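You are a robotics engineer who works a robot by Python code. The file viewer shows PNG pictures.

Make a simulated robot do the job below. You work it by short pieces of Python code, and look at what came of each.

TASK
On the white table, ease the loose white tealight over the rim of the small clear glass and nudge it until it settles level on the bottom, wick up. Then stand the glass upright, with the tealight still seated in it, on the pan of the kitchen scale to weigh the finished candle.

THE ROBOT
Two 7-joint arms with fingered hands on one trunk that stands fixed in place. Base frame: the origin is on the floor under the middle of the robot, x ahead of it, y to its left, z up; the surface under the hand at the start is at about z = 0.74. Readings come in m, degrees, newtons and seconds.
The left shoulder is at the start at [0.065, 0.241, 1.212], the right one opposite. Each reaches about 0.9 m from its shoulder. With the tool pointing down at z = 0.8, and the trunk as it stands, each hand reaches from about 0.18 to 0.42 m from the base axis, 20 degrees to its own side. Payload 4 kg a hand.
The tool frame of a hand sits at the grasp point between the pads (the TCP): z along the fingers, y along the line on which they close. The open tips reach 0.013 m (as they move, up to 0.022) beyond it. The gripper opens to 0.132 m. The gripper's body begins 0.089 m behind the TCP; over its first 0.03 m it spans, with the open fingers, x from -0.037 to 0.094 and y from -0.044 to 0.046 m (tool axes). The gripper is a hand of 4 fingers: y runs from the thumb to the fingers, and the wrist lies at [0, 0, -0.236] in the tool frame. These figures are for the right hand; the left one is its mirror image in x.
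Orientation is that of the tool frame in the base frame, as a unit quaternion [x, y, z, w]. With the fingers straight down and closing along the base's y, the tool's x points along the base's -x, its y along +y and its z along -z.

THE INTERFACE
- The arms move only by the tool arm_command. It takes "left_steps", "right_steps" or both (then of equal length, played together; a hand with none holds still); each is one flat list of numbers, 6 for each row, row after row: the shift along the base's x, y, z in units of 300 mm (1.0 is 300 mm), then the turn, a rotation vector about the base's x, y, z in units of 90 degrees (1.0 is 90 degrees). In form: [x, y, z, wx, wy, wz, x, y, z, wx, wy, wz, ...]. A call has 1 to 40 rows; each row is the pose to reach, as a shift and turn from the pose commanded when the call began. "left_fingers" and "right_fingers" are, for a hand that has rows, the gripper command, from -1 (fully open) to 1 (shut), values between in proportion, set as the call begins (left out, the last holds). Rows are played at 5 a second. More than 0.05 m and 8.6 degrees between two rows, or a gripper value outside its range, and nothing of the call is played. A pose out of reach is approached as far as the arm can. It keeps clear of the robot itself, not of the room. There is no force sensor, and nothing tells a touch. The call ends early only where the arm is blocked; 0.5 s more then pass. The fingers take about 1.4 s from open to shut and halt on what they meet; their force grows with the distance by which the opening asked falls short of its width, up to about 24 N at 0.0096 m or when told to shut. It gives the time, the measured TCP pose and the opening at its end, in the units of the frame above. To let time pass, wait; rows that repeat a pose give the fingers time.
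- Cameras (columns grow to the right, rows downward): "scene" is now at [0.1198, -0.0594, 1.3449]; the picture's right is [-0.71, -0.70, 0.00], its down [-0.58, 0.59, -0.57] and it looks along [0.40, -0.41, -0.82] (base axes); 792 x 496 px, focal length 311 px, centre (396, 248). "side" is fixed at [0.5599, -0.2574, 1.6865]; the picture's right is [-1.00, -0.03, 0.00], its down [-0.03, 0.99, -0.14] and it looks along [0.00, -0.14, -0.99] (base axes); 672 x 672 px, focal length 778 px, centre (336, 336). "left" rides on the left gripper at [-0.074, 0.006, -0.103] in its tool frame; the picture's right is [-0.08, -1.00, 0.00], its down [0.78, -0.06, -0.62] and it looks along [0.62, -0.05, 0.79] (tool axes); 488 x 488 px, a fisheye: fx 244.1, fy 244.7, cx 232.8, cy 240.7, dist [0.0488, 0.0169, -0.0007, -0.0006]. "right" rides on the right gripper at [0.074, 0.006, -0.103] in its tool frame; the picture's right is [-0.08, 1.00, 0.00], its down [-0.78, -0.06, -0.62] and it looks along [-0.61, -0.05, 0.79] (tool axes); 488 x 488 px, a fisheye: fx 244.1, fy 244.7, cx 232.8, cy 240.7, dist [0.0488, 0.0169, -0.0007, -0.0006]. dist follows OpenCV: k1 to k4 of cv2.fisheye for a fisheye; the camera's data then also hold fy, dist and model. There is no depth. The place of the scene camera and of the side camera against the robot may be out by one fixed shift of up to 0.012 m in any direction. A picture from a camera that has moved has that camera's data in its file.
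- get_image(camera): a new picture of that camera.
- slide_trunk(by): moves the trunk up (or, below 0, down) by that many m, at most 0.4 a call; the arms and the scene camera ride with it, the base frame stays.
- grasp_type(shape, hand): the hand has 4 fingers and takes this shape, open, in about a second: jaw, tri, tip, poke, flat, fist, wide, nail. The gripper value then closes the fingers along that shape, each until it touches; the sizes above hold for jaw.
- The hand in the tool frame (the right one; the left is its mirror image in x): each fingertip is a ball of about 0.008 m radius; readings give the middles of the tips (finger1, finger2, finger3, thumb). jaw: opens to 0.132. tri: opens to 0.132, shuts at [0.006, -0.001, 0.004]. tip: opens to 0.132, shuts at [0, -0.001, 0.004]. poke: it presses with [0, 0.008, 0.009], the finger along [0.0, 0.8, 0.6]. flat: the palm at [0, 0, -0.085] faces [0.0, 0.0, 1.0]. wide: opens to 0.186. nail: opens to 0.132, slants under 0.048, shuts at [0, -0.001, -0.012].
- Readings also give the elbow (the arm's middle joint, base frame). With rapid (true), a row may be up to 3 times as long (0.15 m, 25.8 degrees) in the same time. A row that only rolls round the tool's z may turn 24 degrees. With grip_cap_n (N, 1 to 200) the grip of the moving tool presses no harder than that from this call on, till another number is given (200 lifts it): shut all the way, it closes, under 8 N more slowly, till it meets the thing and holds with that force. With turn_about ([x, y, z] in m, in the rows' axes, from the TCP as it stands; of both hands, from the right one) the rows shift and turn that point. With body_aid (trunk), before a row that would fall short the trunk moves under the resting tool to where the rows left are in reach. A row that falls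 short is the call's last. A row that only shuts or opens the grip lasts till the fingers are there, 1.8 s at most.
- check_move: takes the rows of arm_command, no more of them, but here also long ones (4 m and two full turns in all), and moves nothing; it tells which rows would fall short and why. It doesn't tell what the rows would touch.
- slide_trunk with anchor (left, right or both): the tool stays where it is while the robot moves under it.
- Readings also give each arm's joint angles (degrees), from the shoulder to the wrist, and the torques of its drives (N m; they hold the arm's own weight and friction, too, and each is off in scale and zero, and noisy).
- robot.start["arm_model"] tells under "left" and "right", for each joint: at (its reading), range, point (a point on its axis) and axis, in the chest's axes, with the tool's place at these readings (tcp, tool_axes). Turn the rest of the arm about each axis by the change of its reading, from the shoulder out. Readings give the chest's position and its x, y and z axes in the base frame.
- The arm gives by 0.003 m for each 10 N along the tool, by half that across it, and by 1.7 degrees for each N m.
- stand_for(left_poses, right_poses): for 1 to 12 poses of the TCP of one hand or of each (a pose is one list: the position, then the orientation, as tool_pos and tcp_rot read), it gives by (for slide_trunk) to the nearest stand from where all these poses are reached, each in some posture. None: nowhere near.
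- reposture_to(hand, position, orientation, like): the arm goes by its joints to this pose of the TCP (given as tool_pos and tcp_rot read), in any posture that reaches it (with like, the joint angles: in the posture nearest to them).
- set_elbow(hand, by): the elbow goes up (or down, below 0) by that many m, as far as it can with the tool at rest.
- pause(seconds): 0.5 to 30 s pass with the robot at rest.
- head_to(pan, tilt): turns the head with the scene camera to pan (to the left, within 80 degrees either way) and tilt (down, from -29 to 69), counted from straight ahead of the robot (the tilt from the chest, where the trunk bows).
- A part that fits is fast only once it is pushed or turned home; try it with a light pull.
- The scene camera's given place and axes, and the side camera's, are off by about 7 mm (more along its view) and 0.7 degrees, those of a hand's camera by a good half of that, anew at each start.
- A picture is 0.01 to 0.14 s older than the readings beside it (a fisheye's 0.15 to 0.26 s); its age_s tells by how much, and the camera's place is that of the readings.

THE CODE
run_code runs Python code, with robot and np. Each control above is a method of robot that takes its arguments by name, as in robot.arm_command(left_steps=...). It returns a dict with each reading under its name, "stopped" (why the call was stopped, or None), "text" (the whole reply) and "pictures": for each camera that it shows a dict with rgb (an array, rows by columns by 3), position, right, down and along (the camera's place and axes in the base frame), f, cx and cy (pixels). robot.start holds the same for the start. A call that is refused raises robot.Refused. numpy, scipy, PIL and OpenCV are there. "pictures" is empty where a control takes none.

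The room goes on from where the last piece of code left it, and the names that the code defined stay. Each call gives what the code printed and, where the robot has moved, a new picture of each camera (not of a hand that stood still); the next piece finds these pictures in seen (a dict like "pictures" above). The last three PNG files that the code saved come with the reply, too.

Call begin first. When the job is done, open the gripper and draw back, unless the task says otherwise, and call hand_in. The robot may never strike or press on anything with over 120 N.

Request:
begin()

```text
The code runs in /workdir/runs/start0.
clock: 0.0
left_tool_pos: [0.4545, -0.0778, 1.0773]
left_tcp_rot: [-0.001, 1.0, 0.0, 0.0]
left_finger_gap: 0.1317
left_shape: jaw
left_fingertips: [[-0.0226, 0.0735, 0.0047], [0.0002, 0.0736, 0.0048], [0.0231, 0.074, 0.005], [-0.0006, -0.0757, 0.0039]]
left_joint angles: [121.6, 2.2, 74.2, 89.3, 119.1, 77.5, -10.1]
left_joint torques: [14.74, 4.38, 5.55, -2.55, 0.01, 0.01, 0.03]
left_elbow: [0.3708, 0.2247, 1.3685]
right_tool_pos: [0.3377, -0.4095, 0.9935]
right_tcp_rot: [-0.001, 1.0, 0.0, 0.0]
right_finger_gap: 0.1322
right_shape: jaw
right_fingertips: [[0.0233, 0.0743, 0.0047], [-0.0002, 0.074, 0.0052], [-0.0229, 0.0733, 0.0047], [0.0, -0.0748, 0.0039]]
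right_joint angles: [169.5, 27.1, -23.4, 132.9, -40.5, -28.7, -83.9]
right_joint torques: [8.24, -7.22, 2.38, -2.38, 0.04, -0.03, 0.06]
right_elbow: [0.1613, -0.4113, 1.499]
trunk travel left (down, up): [-0.225, 0.126]
chest position: [0.0449, -0.0002, 1.2139]
chest axes: [[0.9983, 0.0002, -0.0588], [-0.0002, 1.0, 0.0], [0.0588, 0.0, 0.9983]]
head pan, tilt: [-45.6, 55.4]
at 0 s; pictures: scene, right, left, side
```

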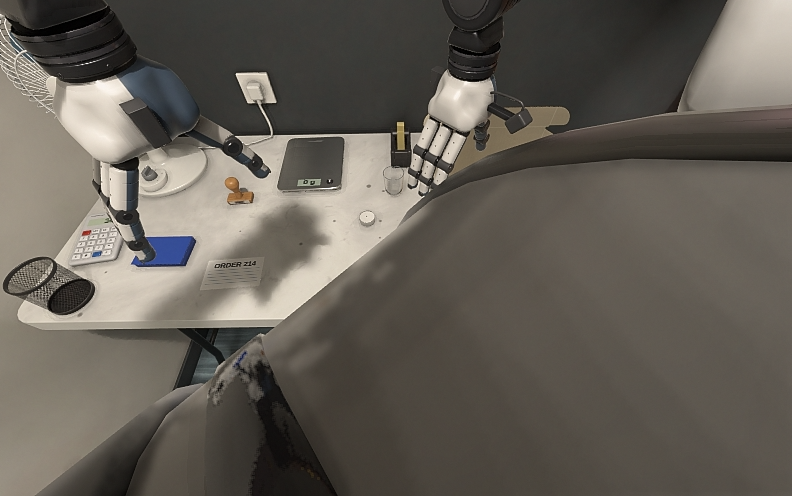

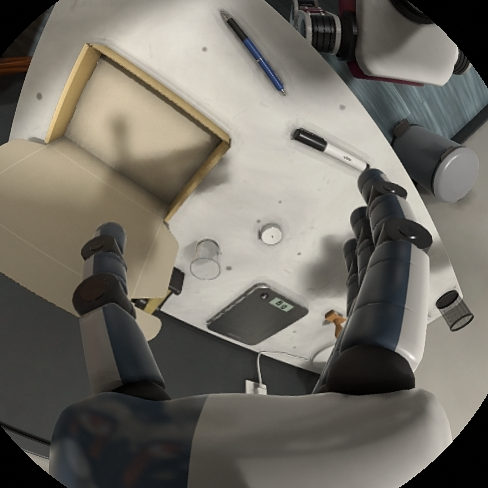

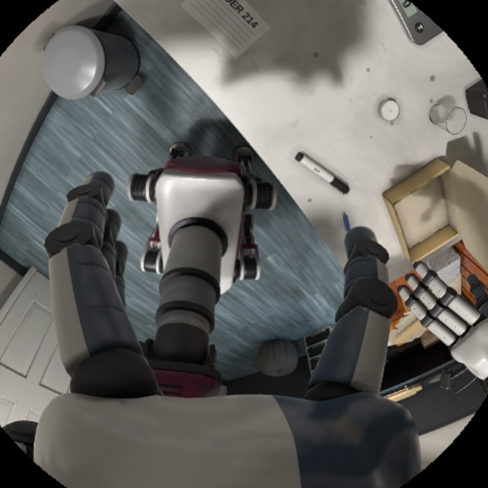

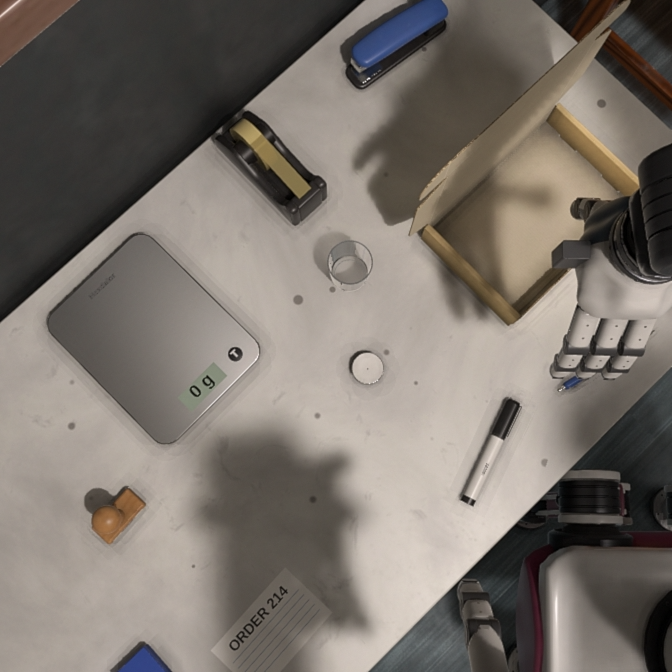

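```python
import numpy as np, cv2, json
from PIL import Image
from scipy.spatial.transform import Rotation as Rot
np.set_printoptions(precision=4, suppress=True)
S=robot.start
print([k for k in S])
print(S['arm_model'])
for c,p in S['pictures'].items():
    print(c,{k:(v if k!='rgb' else v.shape) for k,v in p.items()})
def crop(p,box,scale,name):
    im=Image.fromarray(np.asarray(p['rgb']).astype(np.uint8)).crop(box)
    im=im.resize((int(im.width*scale),int(im.height*scale)),Image.BICUBIC); im.save(name)
crop(S['pictures']['side'],(280,210,420,410),6,'a.png')
crop(S['pictures']['scene'],(260,110,440,250),6,'b.png')
crop(S['pictures']['right'],(170,200,320,350),6,'c.png')
```

```text
['stopped', 'text', 'clock', 'left_tool_pos', 'left_tcp_rot', 'left_finger_gap', 'left_shape', 'left_fingertips', 'left_joint angles', 'left_joint torques', 'left_elbow', 'right_tool_pos', 'right_tcp_rot', 'right_finger_gap', 'right_shape', 'right_fingertips', 'right_joint angles', 'right_joint torques', 'right_elbow', 'trunk travel left (down, up)', 'chest position', 'chest axes', 'head pan, tilt', 'pictures', 'arm_model']
{'left': {'at': [121.58, 2.23, 74.23, 89.28, 119.06, 77.51, -10.09], 'range': [[-66.0, 170.0], [-23.0, 147.0], [-147.0, 147.0], [2.0, 144.0], [-164.0, 164.0], [-115.0, 115.0], [-172.0, 172.0]], 'point': [[0.02, 0.1702, 0.0], [0.02, 0.2412, 0.0], [0.1077, 0.2452, 0.0539], [0.3175, 0.2253, 0.1732], [0.362, 0.1294, 0.1683], [0.4019, -0.0776, 0.1241], [0.4051, -0.0776, 0.0692]], 'axis': [[0.0, -1.0, 0.0], [-0.5237, 0.0, 0.8519], [-0.8513, -0.039, -0.5233], [0.495, 0.2715, -0.8254], [-0.1849, 0.9611, 0.2053], [0.9826, 0.1765, 0.0587], [-0.0597, 0.0003, 0.9982]], 'slides': [False, False, False, False, False, False, False], 'tcp': [0.416, -0.0777, -0.1118], 'tool_axes': [[-0.9982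, -0.0014, -0.0597], [-0.0013, 1.0, -0.0003], [0.0597, -0.0003, -0.9982]]}, 'right': {'at': [169.53, 27.08, -23.36, 132.86, -40.48, -28.67, -83.93], 'range': [[-66.0, 170.0], [-23.0, 147.0], [-147.0, 147.0], [2.0, 144.0], [-164.0, 164.0], [-115.0, 115.0], [-172.0, 172.0]], 'point': [[0.02, -0.1702, 0.0], [0.02, -0.2412, 0.0], [0.0367, -0.2881, 0.0901], [0.102, -0.4082, 0.29], [0.1771, -0.4205, 0.2164], [0.2908, -0.4095, 0.0338], [0.294, -0.4096, -0.0211]], 'axis': [[0.0, -1.0, 0.0], [0.9834, 0.0, -0.1816], [0.1617, -0.4553, 0.8755], [0.4658, 0.8174, 0.339], [0.5278, 0.0509, -0.8479], [0.1067, -0.9943, 0.0067], [0.0588, -0.0005, -0.9983]], 'slides': [False, False, False, False, False, False, False], 'tcp': [0.3047, -0.4096, -0.2021], 'tool_axes': [[-0.9983, -0.0013, -0.0588], [-0.0012, 1.0, -0.0005], [0.0588, -0.0005, -0.9983]]}}
scene {'position': array([ 0.1198, -0.0594,  1.3449]), 'right': array([-0.7141, -0.7   ,  0.    ]), 'down': array([-0.5761,  0.5877, -0.568 ]), 'along': array([ 0.3976, -0.4056, -0.823 ]), 'f': 311.4, 'cx': 396.0, 'cy': 248.0, 'age_s': 0.105, 'rgb': (496, 792, 3)}
right {'position': array([ 0.263 , -0.4041,  1.0988]), 'right': array([ 0.0768,  0.997 , -0.0007]), 'down': array([ 0.7853, -0.06  ,  0.6161]), 'along': array([ 0.6143, -0.0478, -0.7876]), 'f': 244.1, 'cx': 232.8, 'cy': 240.7, 'fy': 244.7, 'dist': array([ 0.0488,  0.0169, -0.0007, -0.0006]), 'model': 'fisheye', 'age_s': 0.194, 'rgb': (488, 488, 3)}
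left {'position': array([ 0.5279, -0.072 ,  1.1811]), 'right': array([ 0.0789, -0.9969, -0.0009]), 'down': array([-0.7851, -0.0626,  0.6161]), 'along': array([-0.6143, -0.0479, -0.7876]), 'f': 244.1, 'cx': 232.8, 'cy': 240.7, 'fy': 244.7, 'dist': array([ 0.0488,  0.0169, -0.0007, -0.0006]), 'model': 'fisheye', 'age_s': 0.172, 'rgb': (488, 488, 3)}
side {'position': array([ 0.5599, -0.2574,  1.6865]), 'right': array([-0.9994, -0.0343,  0.    ]), 'down': array([-0.034 ,  0.9897, -0.1393]), 'along': array([ 0.0048, -0.1392, -0.9903]), 'f': 778.0, 'cx': 336.0, 'cy': 336.0, 'age_s': 0.103, 'rgb': (672, 672, 3)}
at 0 s; pictures: a.png, b.png, c.png
```

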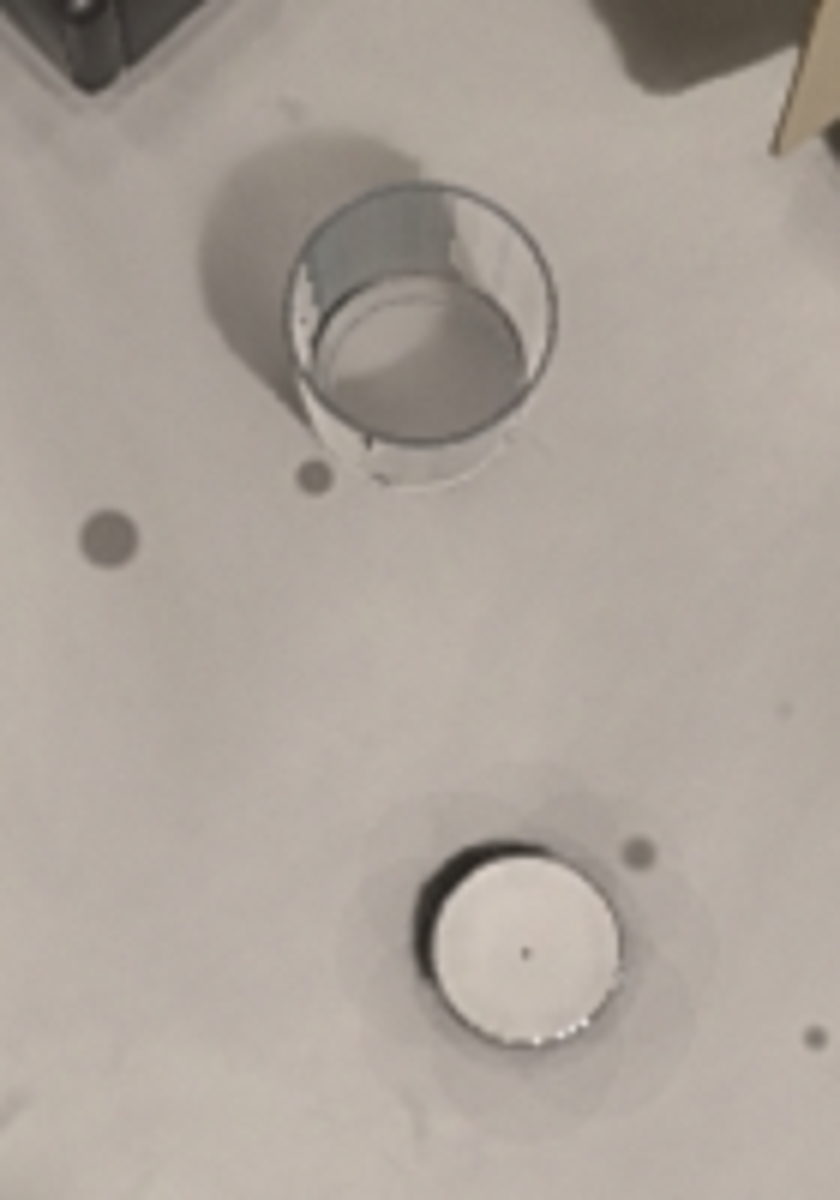

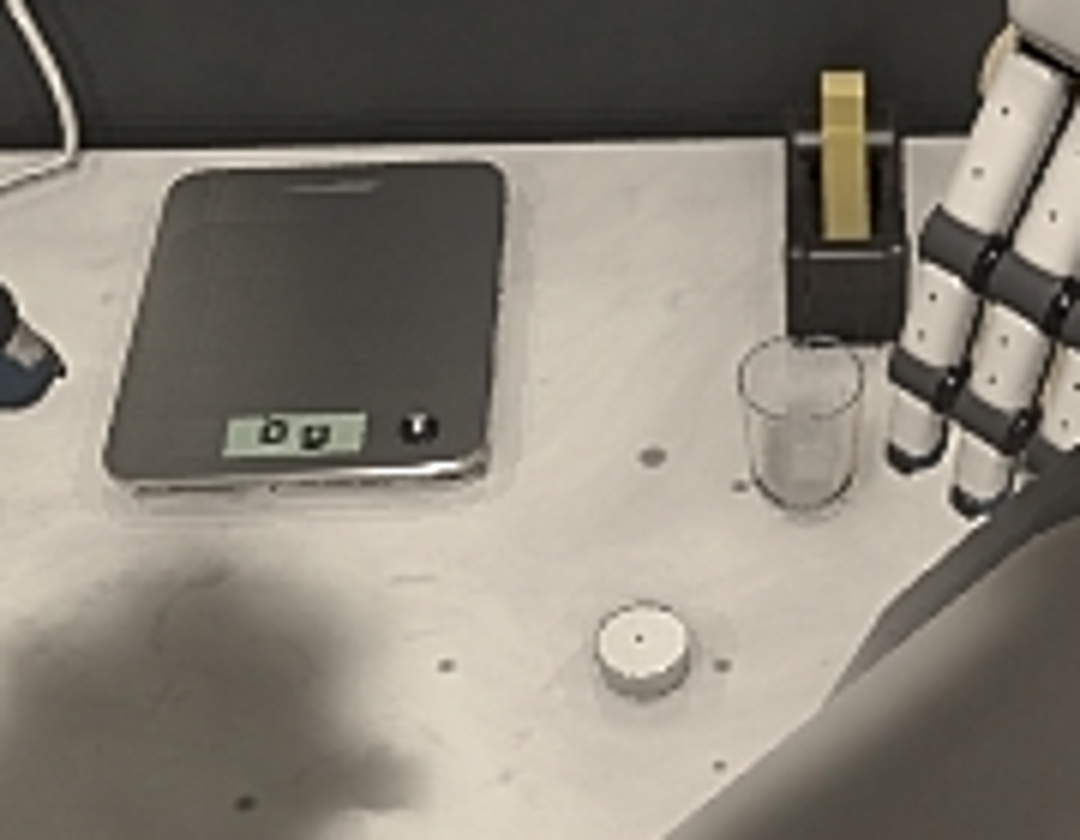

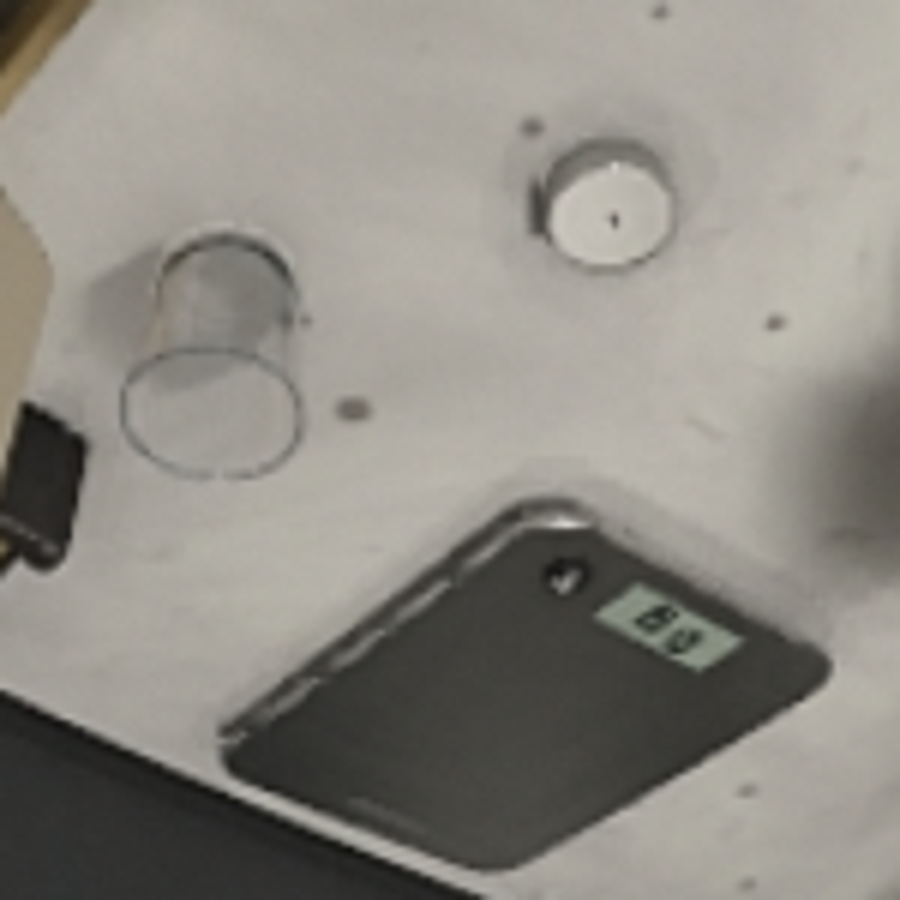

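```python
def camR(p): return np.array([p['right'],p['down'],p['along']],float).T
def ray(p,u,v):
    R=camR(p)
    if p.get('model')=='fisheye':
        K=np.array([[p['f'],0,p['cx']],[0,p['fy'],p['cy']],[0,0,1.]])
        xd=(u-p['cx'])/p['f']; yd=(v-p['cy'])/p['fy']; td=np.hypot(xd,yd); t=td; k=p['dist']
        for _ in range(30):
            t=td/(1+k[0]*t**2+k[1]*t**4+k[2]*t**6+k[3]*t**8)
        d=np.array([xd/max(td,1e-9)*np.sin(t),yd/max(td,1e-9)*np.sin(t),np.cos(t)])
    else:
        d=np.array([(u-p['cx'])/p['f'],(v-p['cy'])/p['f'],1.])
    d=R@d; return np.array(p['position'],float),d/np.linalg.norm(d)
def proj(p,X):
    X=np.atleast_2d(X); Y=(X-np.array(p['position']))@camR(p)
    if p.get('model')=='fisheye':
        r=np.hypot(Y[:,0],Y[:,1]); t=np.arctan2(r,Y[:,2]); k=p['dist']
        td=t*(1+k[0]*t**2+k[1]*t**4+k[2]*t**6+k[3]*t**8)
        return np.c_[p['cx']+p['f']*td*Y[:,0]/np.maximum(r,1e-9),p['cy']+p['fy']*td*Y[:,1]/np.maximum(r,1e-9)]
    return np.c_[p['cx']+p['f']*Y[:,0]/Y[:,2],p['cy']+p['f']*Y[:,1]/Y[:,2]]
def onz(p,u,v,z):
    o,d=ray(p,u,v); return o+d*(z-o[2])/d[2]
def tri(obs):
    A=np.zeros((3,3));b=np.zeros(3); rs=[ray(*o) for o in obs]
    for o,d in rs:
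        M=np.eye(3)-np.outer(d,d);A+=M;b+=M@o
    X=np.linalg.solve(A,b)
    return X,np.array([np.linalg.norm(np.cross(X-o,d)) for o,d in rs])
P=S['pictures']
def a(u,v): return (P['side'],280+u/6-.5,210+v/6-.5)
def b(u,v): return (P['scene'],260+u/6-.5,110+v/6-.5)
def c(u,v): return (P['right'],170+u/6-.5,200+v/6-.5)
print('dot1',tri([a(108,538),b(652,457),c(352,409)]))
print('dot2',tri([a(638,853),b(722,664),c(531,127)]))
print('dot3',tri([a(815,1038),b(719,765),c(659,12)]))
print('dot4',tri([a(315,477),b(740,486),c(306,321)]))
print('tl top',tri([a(526,948),b(642,642),c(610,216)]))
print('rim',tri([a(420,313),b(801,379),c(212,413)]))
print('bottom',tri([a(420,382),b(803,470),c(227,280)]))
print('T',tri([(P['side'],235,354),b(419,428),c(567,575)]))
print(onz(*a(285,313),0.8),onz(*a(556,313),0.8))
print(onz(*a(431,948),0.755),onz(*a(622,948),0.755))
for n,uv in dict(s1=(143,232),s2=(262,348),s3=(167,446),s4=(46,322),tape1=(298,224),tape2=(328,193),tape3=(213,135),box1=(513,322),box2=(420,232),lid=(410,234),marker=(512,402),marker2=(468,502),stamp=(115,518)).items():
    print(n,onz(P['side'],*uv,0.76))
crop(S['pictures']['left'],(360,60,488,160),6,'c.png')
```

```text
dot1 (array([ 0.6093, -0.4407,  0.7448]), array([0.0079, 0.008 , 0.0015]))
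dot2 (array([ 0.499 , -0.3789,  0.7461]), array([0.0077, 0.0076, 0.0012]))
dot3 (array([ 0.4626, -0.3424,  0.7462]), array([0.0074, 0.0073, 0.0006]))
dot4 (array([ 0.5664, -0.4532,  0.7478]), array([0.0075, 0.0089, 0.0025]))
tl top (array([ 0.5221, -0.3571,  0.7598]), array([0.0072, 0.0072, 0.0009]))
rim (array([ 0.5471, -0.4743,  0.8078]), array([0.0074, 0.0081, 0.002 ]))
bottom (array([ 0.5456, -0.4738,  0.7541]), array([0.0086, 0.0089, 0.0038]))
T (array([ 0.6807, -0.3686,  0.7639]), array([0.0081, 0.0079, 0.0014]))
[ 0.5777 -0.4691  0.8   ] [ 0.525 -0.471  0.8  ]
[ 0.5447 -0.3507  0.755 ] [ 0.5064 -0.3521  0.755 ]
s1 [ 0.8052 -0.5082  0.76  ]
s2 [ 0.6526 -0.3701  0.76  ]
s3 [ 0.759  -0.2499  0.76  ]
s4 [ 0.9144 -0.3927  0.76  ]
tape1 [ 0.6158 -0.5248  0.76  ]
tape2 [ 0.5804 -0.5655  0.76  ]
tape3 [ 0.7265 -0.6355  0.76  ]
box1 [ 0.3517 -0.412   0.76  ]
box2 [ 0.4659 -0.5198  0.76  ]
lid [ 0.4781 -0.5169  0.76  ]
marker [ 0.3526 -0.3156  0.76  ]
marker2 [ 0.4037 -0.1973  0.76  ]
stamp [ 0.8142 -0.165   0.76  ]
at 0 s; pictures: c.png
```

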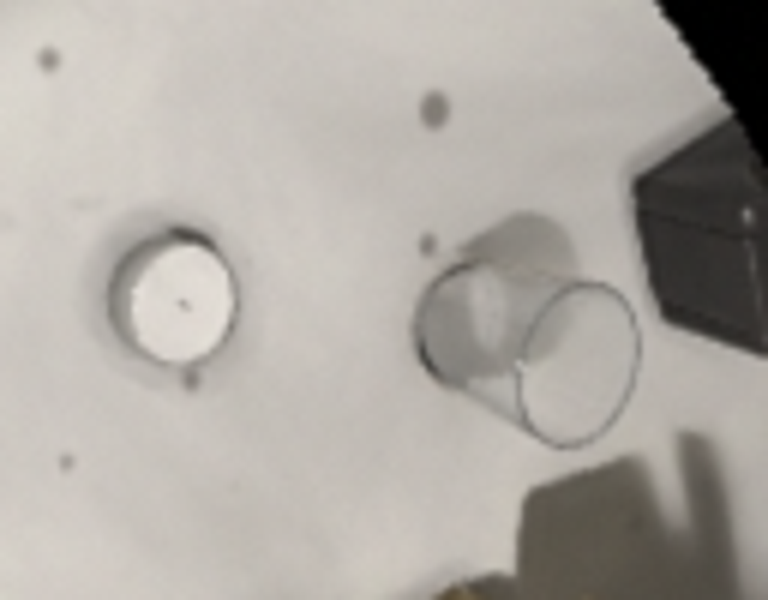

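```python
crop(P['side'],(390,0,672,340),3,'a.png')
crop(P['scene'],(400,70,620,230),4,'b.png')
crop(P['right'],(0,30,250,360),3,'c.png')
def q(R): return [float(x) for x in R.as_quat()]
R0=Rot.from_quat([0,1,0,0])
def ori(yaw=0,tilt=0,roll=0):
    # tool z tilted from straight down toward heading yaw (deg); roll about tool z
    return Rot.from_euler('z',yaw,degrees=True)*Rot.from_euler('y',-tilt,degrees=True)*R0*Rot.from_euler('z',roll,degrees=True)
print(ori(0,30).as_matrix())
for name,pos in dict(tl=[0.522,-0.357,0.755],gl=[0.547,-0.474,0.81],sc=[0.78,-0.38,0.80]).items():
    for yaw,tilt in [(0,0),(45,0),(-45,0),(90,0),(-90,0),(0,20),(0,40),(-20,60)]:
        try:
            r=robot.stand_for(right_poses=[pos+q(ori(yaw,tilt))]); print(name,yaw,tilt,r['text'][:200])
        except Exception as e: print(name,yaw,tilt,e)
```

```text
[[-0.866  0.     0.5  ]
 [ 0.     1.     0.   ]
 [-0.5    0.    -0.866]]
tl 0 0 by: 0.0
tl 45 0 by: 0.0
tl -45 0 by: 0.0
tl 90 0 by: 0.0
tl -90 0 by: 0.0
tl 0 20 by: 0.0
tl 0 40 by: 0.0
tl -20 60 by: 0.0
gl 0 0 by: -0.1
gl 45 0 by: -0.1
gl -45 0 by: -0.1
gl 90 0 by: -0.1
gl -90 0 by: -0.1
gl 0 20 by: 0.0
gl 0 40 by: 0.0
gl -20 60 by: 0.0
sc 0 0 by: -0.2
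sc 45 0 by: -0.2
sc -45 0 by: -0.2
sc 90 0 by: -0.2
sc -90 0 by: -0.2
sc 0 20 by: -0.2
sc 0 40 by: -0.2
sc -20 60 by: -0.1
at 0 s; pictures: scene, side, a.png, b.png, c.png
```

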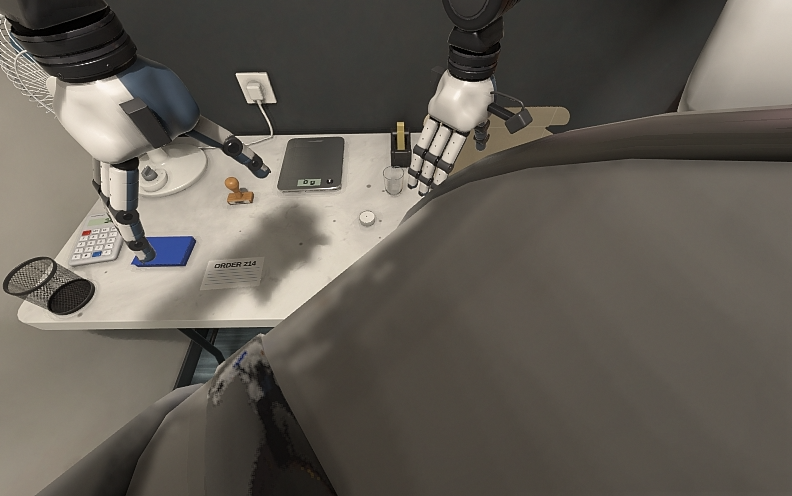

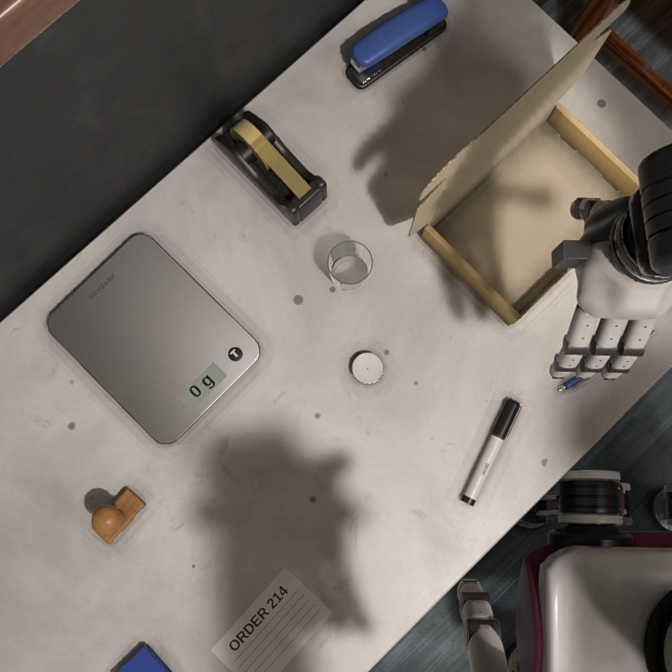

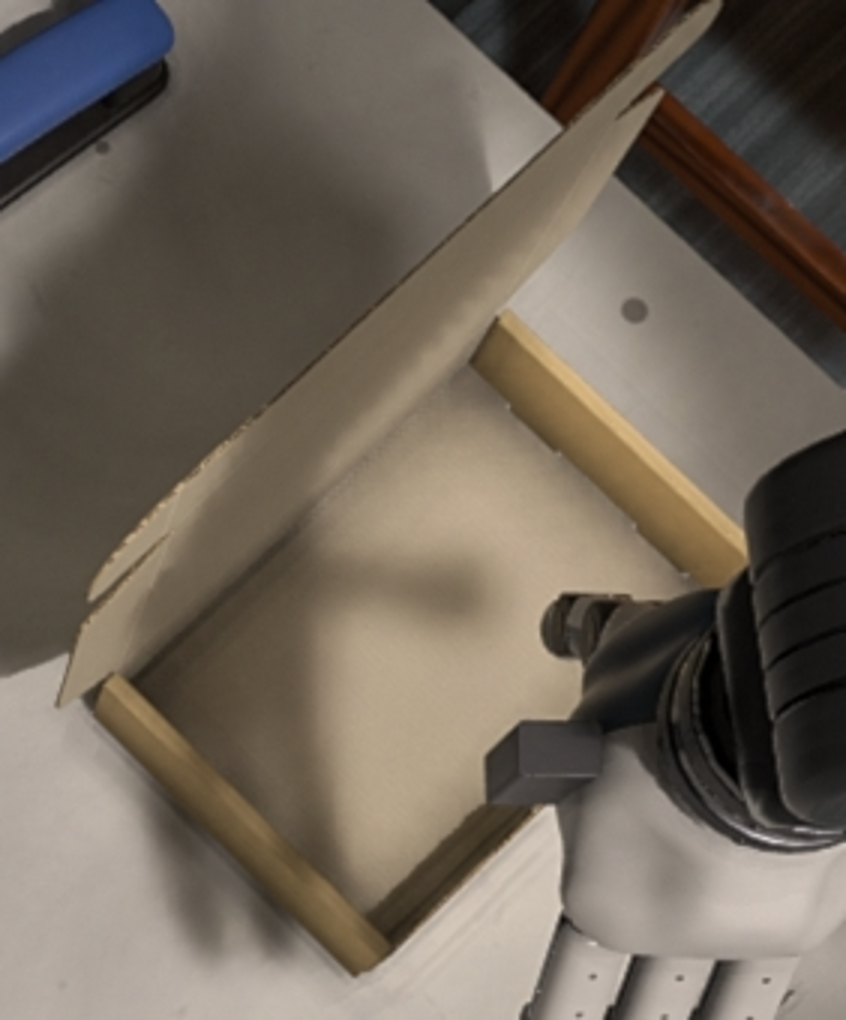

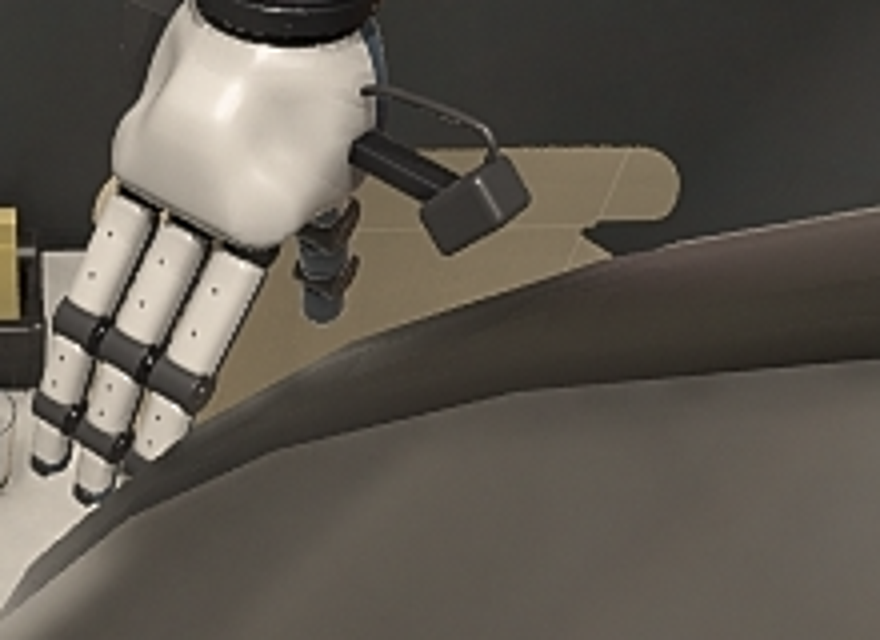

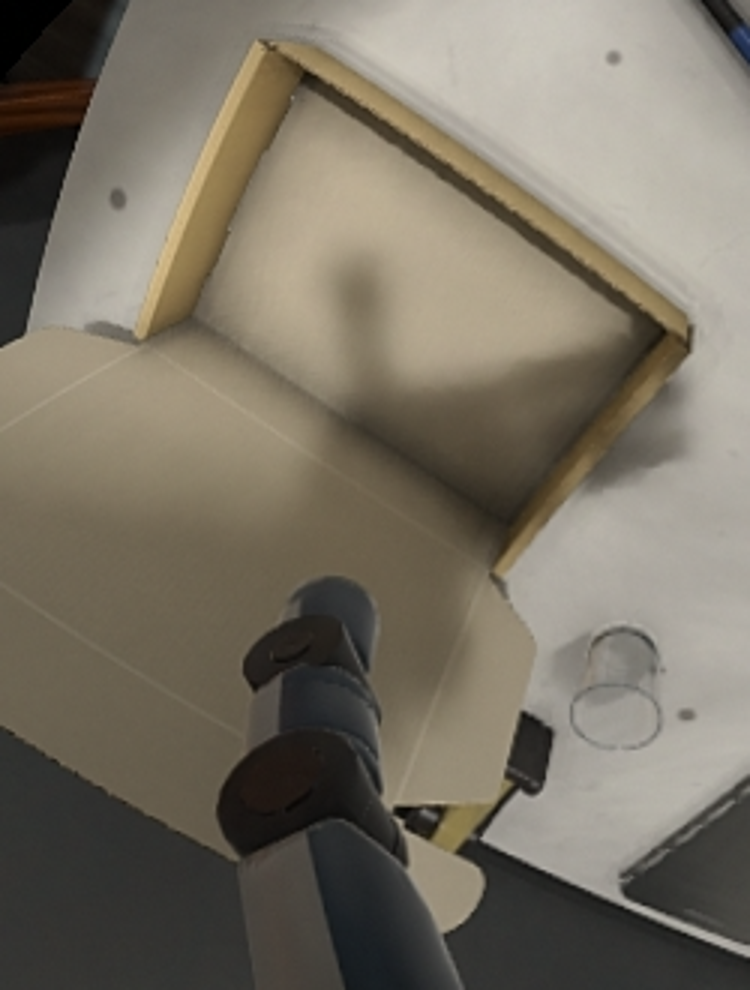

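```python
def a(u,v): return (P['side'],390+u/3-.5,0+v/3-.5)
def b(u,v): return (P['scene'],400+u/4-.5,70+v/4-.5)
def c(u,v): return (P['right'],0+u/3-.5,30+v/3-.5)
print('flap low corner',tri([a(58,706),c(536,645)]))
print('flap up corner',tri([a(80,625),c(497,802)]))
print('notch',tri([a(166,538),c(397,806)]))
print('ear',tri([a(90,590),c(485,885)]),tri([b(93,215),c(485,885)]))
print('far ear',tri([a(720,5),b(680,183)]))
print('box corner',tri([a(360,972),c(690,345)]))
print('hinge',tri([a(108,678),c(497,572)]))
print(robot.check_move(right_steps=[0.18/0.3,0.07/0.3,0,0,0,0, 0.18/0.3,0.07/0.3,-0.1/0.3,0,0,0, 0.18/0.3,0.05/0.3,-0.24/0.3,0,0,0])['text'])
```

```text
flap low corner (array([ 0.4842, -0.5021,  0.8161]), array([0.0019, 0.0019]))
flap up corner (array([ 0.4858, -0.5025,  0.9153]), array([0.0013, 0.0013]))
notch (array([ 0.4593, -0.5279,  0.9387]), array([0.0031, 0.0031]))
ear (array([ 0.4868, -0.5009,  0.9547]), array([0.0003, 0.0003])) (array([ 0.4733, -0.4966,  0.9683]), array([0.0045, 0.0045]))
far ear (array([ 0.279 , -0.7053,  0.9784]), array([0.0097, 0.0097]))
box corner (array([ 0.3566, -0.4131,  0.7599]), array([0.0032, 0.0032]))
hinge (array([ 0.4613, -0.5246,  0.7812]), array([0.0024, 0.0024]))
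every row is in reach
right fingertips at the last pose, as now bent (base frame): [[0.494, -0.286, 0.749], [0.517, -0.286, 0.749], [0.54, -0.286, 0.749], [0.518, -0.435, 0.75]]
at 0 s; pictures: scene, side
```

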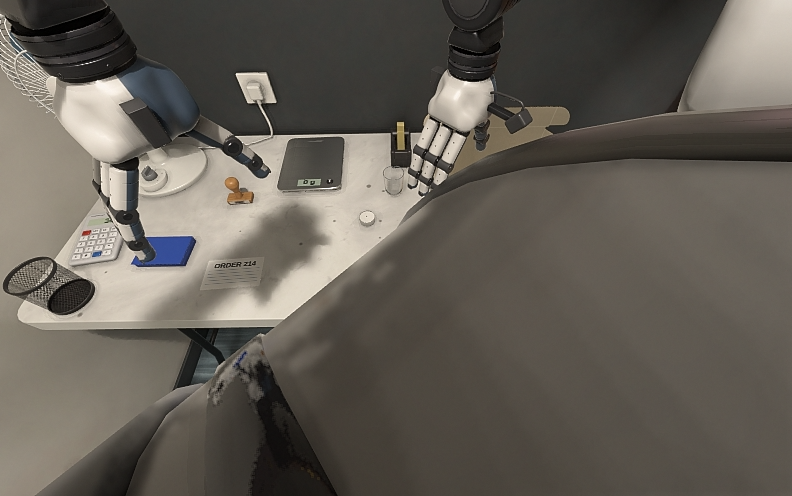

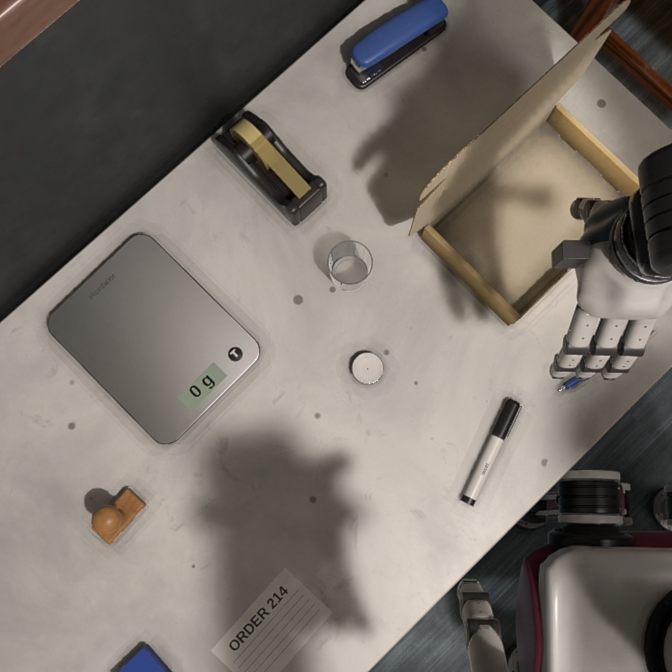

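```python
last=dict(S)
LOG=[]
def upd(r):
    global last
    for k,v in r.items():
        if k!='pictures': last[k]=v
    if r.get('stopped'): print('STOPPED',r['stopped'])
    return r
def pose(h): return np.array(last[h+'_tool_pos'],float),Rot.from_quat(last[h+'_tcp_rot'])
def rows_to(h,pos,R=None,step=0.025,astep=6,n=None,ease=True):
    p0,Rc=pose(h); d=np.array(pos,float)-p0
    w=(R*Rc.inv()).as_rotvec() if R is not None else np.zeros(3)
    k=1.5 if ease else 1
    if n is None: n=int(max(2,np.ceil(k*np.linalg.norm(d)/step),np.ceil(k*np.degrees(np.linalg.norm(w))/astep)))
    rows=[]
    for i in range(1,n+1):
        s=i/n
        if ease: s=s*s*(3-2*s)
        rows+=list(d*s/0.3)+list(w*s/(np.pi/2))
    return [float(x) for x in rows]
def st(h):
    p,R=pose(h); print(h,'pos',p,'z',R.as_matrix()[:,2],'y',R.as_matrix()[:,1],'gap',last[h+'_finger_gap'],'j',last[h+'_joint angles'],'elbow',last[h+'_elbow'])
def move(h,pos,R=None,step=0.03,astep=7.5,n=None,fingers=None,**kw):
    args={h+'_steps':rows_to(h,pos,R,step,astep,n)}
    if fingers is not None: args[h+'_fingers']=fingers
    r=upd(robot.arm_command(**args,**kw)); st(h); return r
def chk(h,pos,R=None,**kw):
    print(robot.check_move(**{h+'_steps':rows_to(h,pos,R,**kw)})['text'])
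def snap(cam,tag=None):
    r=robot.get_image(camera=cam); p=r['pictures'][cam]; upd(r)
    LOG.append(dict(cam=cam,tag=tag,p=p,rp=pose('right'),lp=pose('left'),rtips=last['right_fingertips'],shape=last['right_shape']))
    return p
poses=[[0.522,-0.357,0.755]+q(ori(-90)),[0.547,-0.474,0.82]+q(ori(-90)),[0.78,-0.38,0.81]+q(ori(-45)),[0.78,-0.38,0.90]+q(ori(-45)),[0.547,-0.474,0.90]+q(ori(-90))]
print(robot.stand_for(right_poses=poses)['text'])
chk('left',[0.42,0.12,1.08])
r=move('left',[0.42,0.12,1.08])
chk('right',[0.47,-0.32,0.93],ori(-45))
```

```text
by: None
every row is in reach
left fingertips at the last pose, as now bent (base frame): [[0.442, 0.194, 1.075], [0.419, 0.194, 1.075], [0.396, 0.194, 1.075], [0.42, 0.044, 1.076]]
left pos [0.4184 0.1204 1.0795] z [ 0.  0. -1.] y [-0.002  1.     0.   ] gap 0.1317 j [127.9, 35.3, 69.0, 119.0, 114.8, 77.5, -14.2] elbow [0.3156, 0.4158, 1.3717]
every row is in reach
right fingertips at the last pose, as now bent (base frame): [[0.506, -0.252, 0.926], [0.522, -0.268, 0.926], [0.538, -0.284, 0.926], [0.417, -0.373, 0.927]]
at 3 s; pictures: scene, left, side
```

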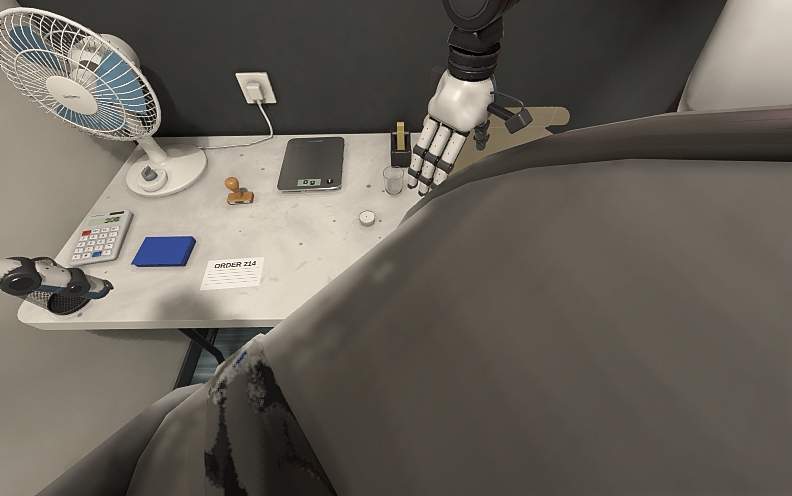

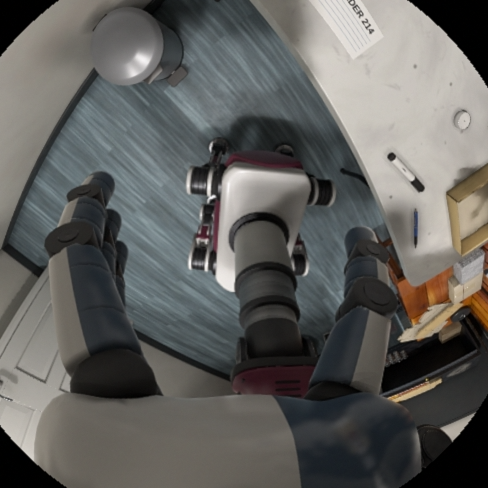

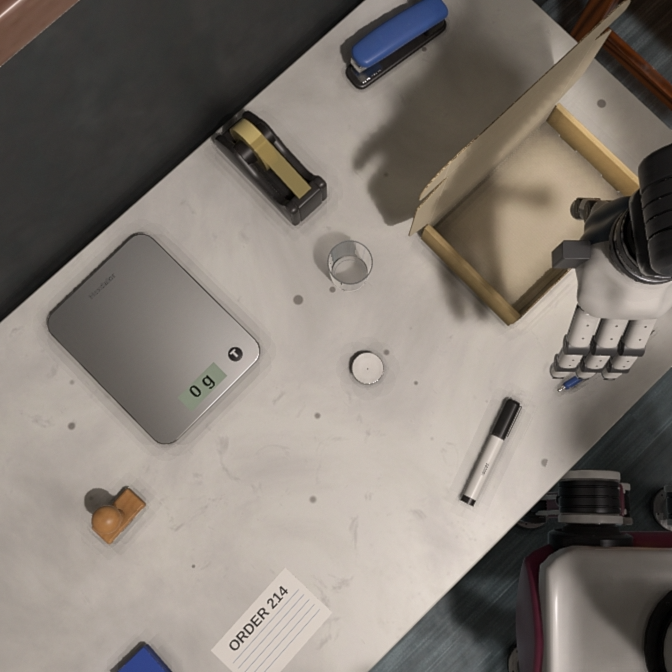

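```python
def sf(ps,h='right'):
    return robot.stand_for(**{h+'_poses':[list(map(float,p))+q(R) for p,R in ps]})['text']
for z in (0.80,0.85,0.90):
  for yaw,tilt,roll in [(0,0,0),(-20,20,0),(-20,30,0),(-20,45,0)]:
    print(z,tilt,'scale',sf([([0.78,-0.38,z],ori(yaw,tilt,roll))]),'| glass',sf([([0.547,-0.474,z],ori(yaw,tilt,roll))]),'| both',sf([([0.78,-0.38,z],ori(yaw,tilt,roll)),([0.547,-0.474,z],ori(yaw,tilt,roll))]))
for yaw in (-45,-90,-110,-135):
    print(yaw,sf([([0.522,-0.357,0.755],ori(yaw)),([0.547,-0.474,0.815],ori(yaw)),([0.547,-0.474,0.86],ori(yaw))]))
r=move('right',[0.47,-0.32,0.93],ori(-45))
p=snap('right','cal1')
```

```text
0.8 0 scale by: -0.2 | glass by: -0.1 | both by: -0.2
0.8 20 scale by: -0.2 | glass by: 0.0 | both by: -0.2
0.8 30 scale by: -0.2 | glass by: 0.0 | both by: -0.2
0.8 45 scale by: -0.1 | glass by: 0.0 | both by: -0.1
0.85 0 scale by: -0.2 | glass by: -0.1 | both by: -0.2
0.85 20 scale by: -0.2 | glass by: 0.0 | both by: -0.2
0.85 30 scale by: -0.2 | glass by: 0.0 | both by: -0.2
0.85 45 scale by: -0.1 | glass by: 0.0 | both by: -0.1
0.9 0 scale by: -0.2 | glass by: -0.1 | both by: -0.2
0.9 20 scale by: -0.2 | glass by: 0.0 | both by: -0.2
0.9 30 scale by: -0.2 | glass by: 0.0 | both by: -0.2
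0.9 45 scale by: -0.1 | glass by: 0.0 | both by: -0.1
-45 by: -0.1
-90 by: -0.1
-110 by: -0.1
-135 by: -0.1
right pos [ 0.4699 -0.3212  0.9294] z [ 0.  0. -1.] y [0.7075 0.7068 0.    ] gap 0.1322 j [141.5, 11.8, -5.0, 113.0, -12.9, -24.7, -44.9] elbow [0.3128, -0.3131, 1.4407]
at 5 s; pictures: scene, right, side
```

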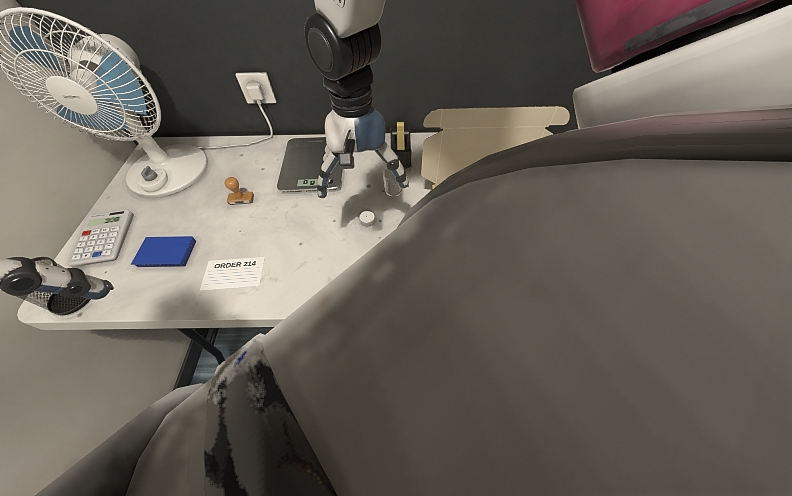

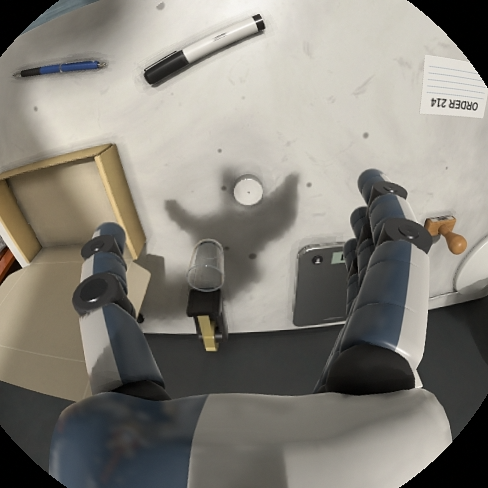

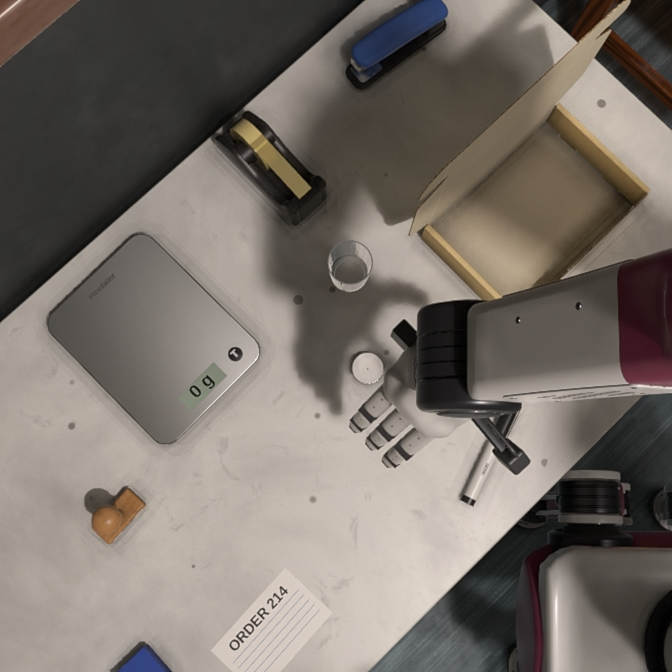

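```python
r=upd(robot.slide_trunk(by=-0.1,anchor='both')); print(r['text'])
```

```text
clock: 7.0
left_tool_pos: [0.4191, 0.12, 1.0815]
left_tcp_rot: [-0.001, 1.0, 0.0, 0.0]
left_finger_gap: 0.1317
left_shape: jaw
left_fingertips: [[-0.0226, 0.0735, 0.0047], [0.0002, 0.0736, 0.0048], [0.0231, 0.074, 0.005], [-0.0006, -0.0757, 0.0039]]
left_joint angles: [142.6, 37.5, 78.7, 120.0, 124.2, 87.0, -11.5]
left_joint torques: [10.68, -1.33, 4.73, -3.3, -0.02, -0.11, 0.0]
left_elbow: [0.3293, 0.4266, 1.3201]
right_tool_pos: [0.4698, -0.3198, 0.9313]
right_tcp_rot: [0.383, 0.924, 0.001, 0.0]
right_finger_gap: 0.1322
right_shape: jaw
right_fingertips: [[0.0233, 0.0743, 0.0047], [-0.0002, 0.074, 0.0052], [-0.0229, 0.0733, 0.0047], [0.0, -0.0748, 0.0039]]
right_joint angles: [166.2, 11.0, -7.5, 121.7, -12.4, -31.4, -46.1]
right_joint torques: [12.07, -2.64, 1.39, -3.52, 0.04, 0.04, 0.07]
right_elbow: [0.2791, -0.3089, 1.4248]
right hand out of reach, approached as far as the arm can: row 1
trunk travel left (down, up): [-0.147, 0.204]
chest position: [0.0846, 0.0002, 1.1373]
chest axes: [[0.9773, 0.0, -0.2119], [0.0, 1.0, 0.0], [0.2119, 0.0, 0.9773]]
head pan, tilt: [-45.6, 55.4]
at 7 s; pictures: scene, side
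```

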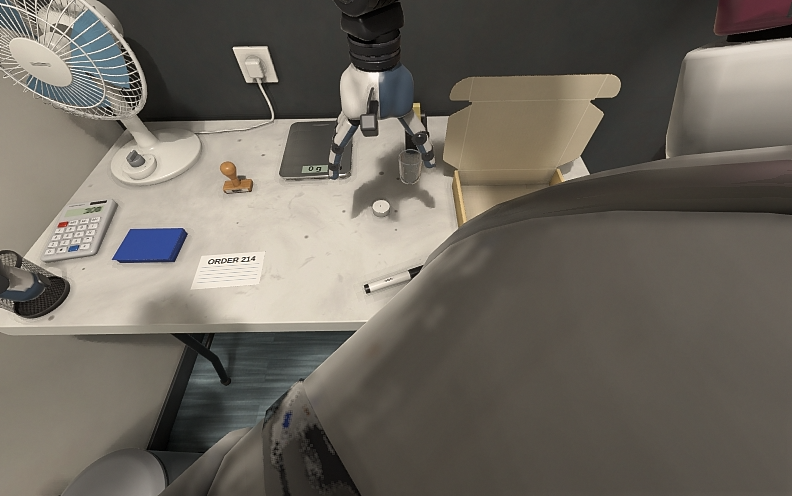

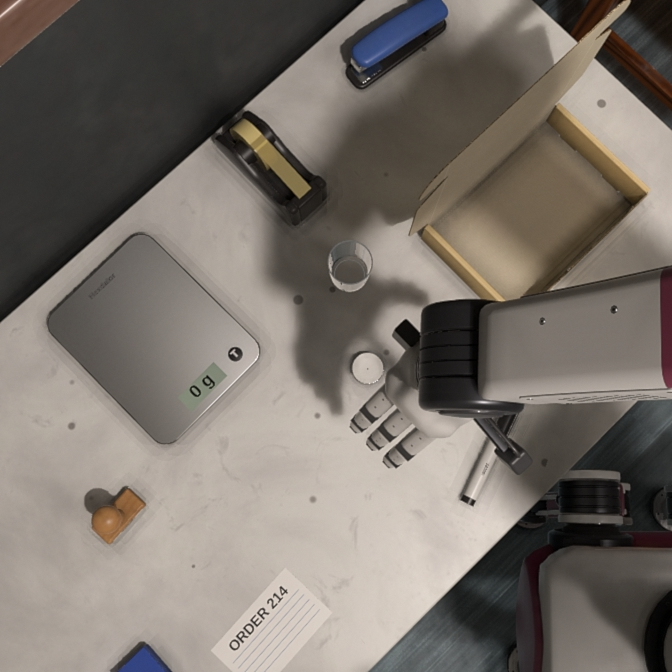

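```python
def save(p,name,scale=2,box=None):
    if box is None: box=(0,0,p['rgb'].shape[1],p['rgb'].shape[0])
    crop(p,box,scale,name)
move('right',[0.53,-0.36,0.86],ori(-20)); robot.pause(seconds=0.5); p1=snap('right','cal2')
move('right',[0.54,-0.37,0.86],ori(-80)); robot.pause(seconds=0.5); p2=snap('right','cal3')
move('right',[0.55,-0.39,0.86],ori(-130)); robot.pause(seconds=0.5); p3=snap('right','cal4')
save(p1,'a.png');save(p2,'b.png');save(p3,'c.png')
```

```text
right pos [ 0.5312 -0.3603  0.8578] z [ 0.0046  0.0032 -1.    ] y [0.3426 0.9395 0.0046] gap 0.1322 j [150.4, 20.5, -3.7, 106.8, -24.8, -31.1, -65.3] elbow [0.3396, -0.3631, 1.3519]
right pos [ 0.5398 -0.3696  0.8611] z [-0.0043  0.001  -1.    ] y [ 0.9849  0.1733 -0.0041] gap 0.1322 j [148.3, 11.7, -11.7, 103.9, -0.2, -31.2, -26.5] elbow [0.3582, -0.3177, 1.3535]
right pos [ 0.5501 -0.3905  0.8591] z [-0.0025  0.0054 -1.    ] y [ 0.7649 -0.6441 -0.0054] gap 0.1322 j [144.6, 6.1, -19.8, 99.8, 19.3, -34.9, 6.1] elbow [0.3747, -0.287, 1.3401]
at 15 s; pictures: scene, right, side, a.png, b.png, c.png
```

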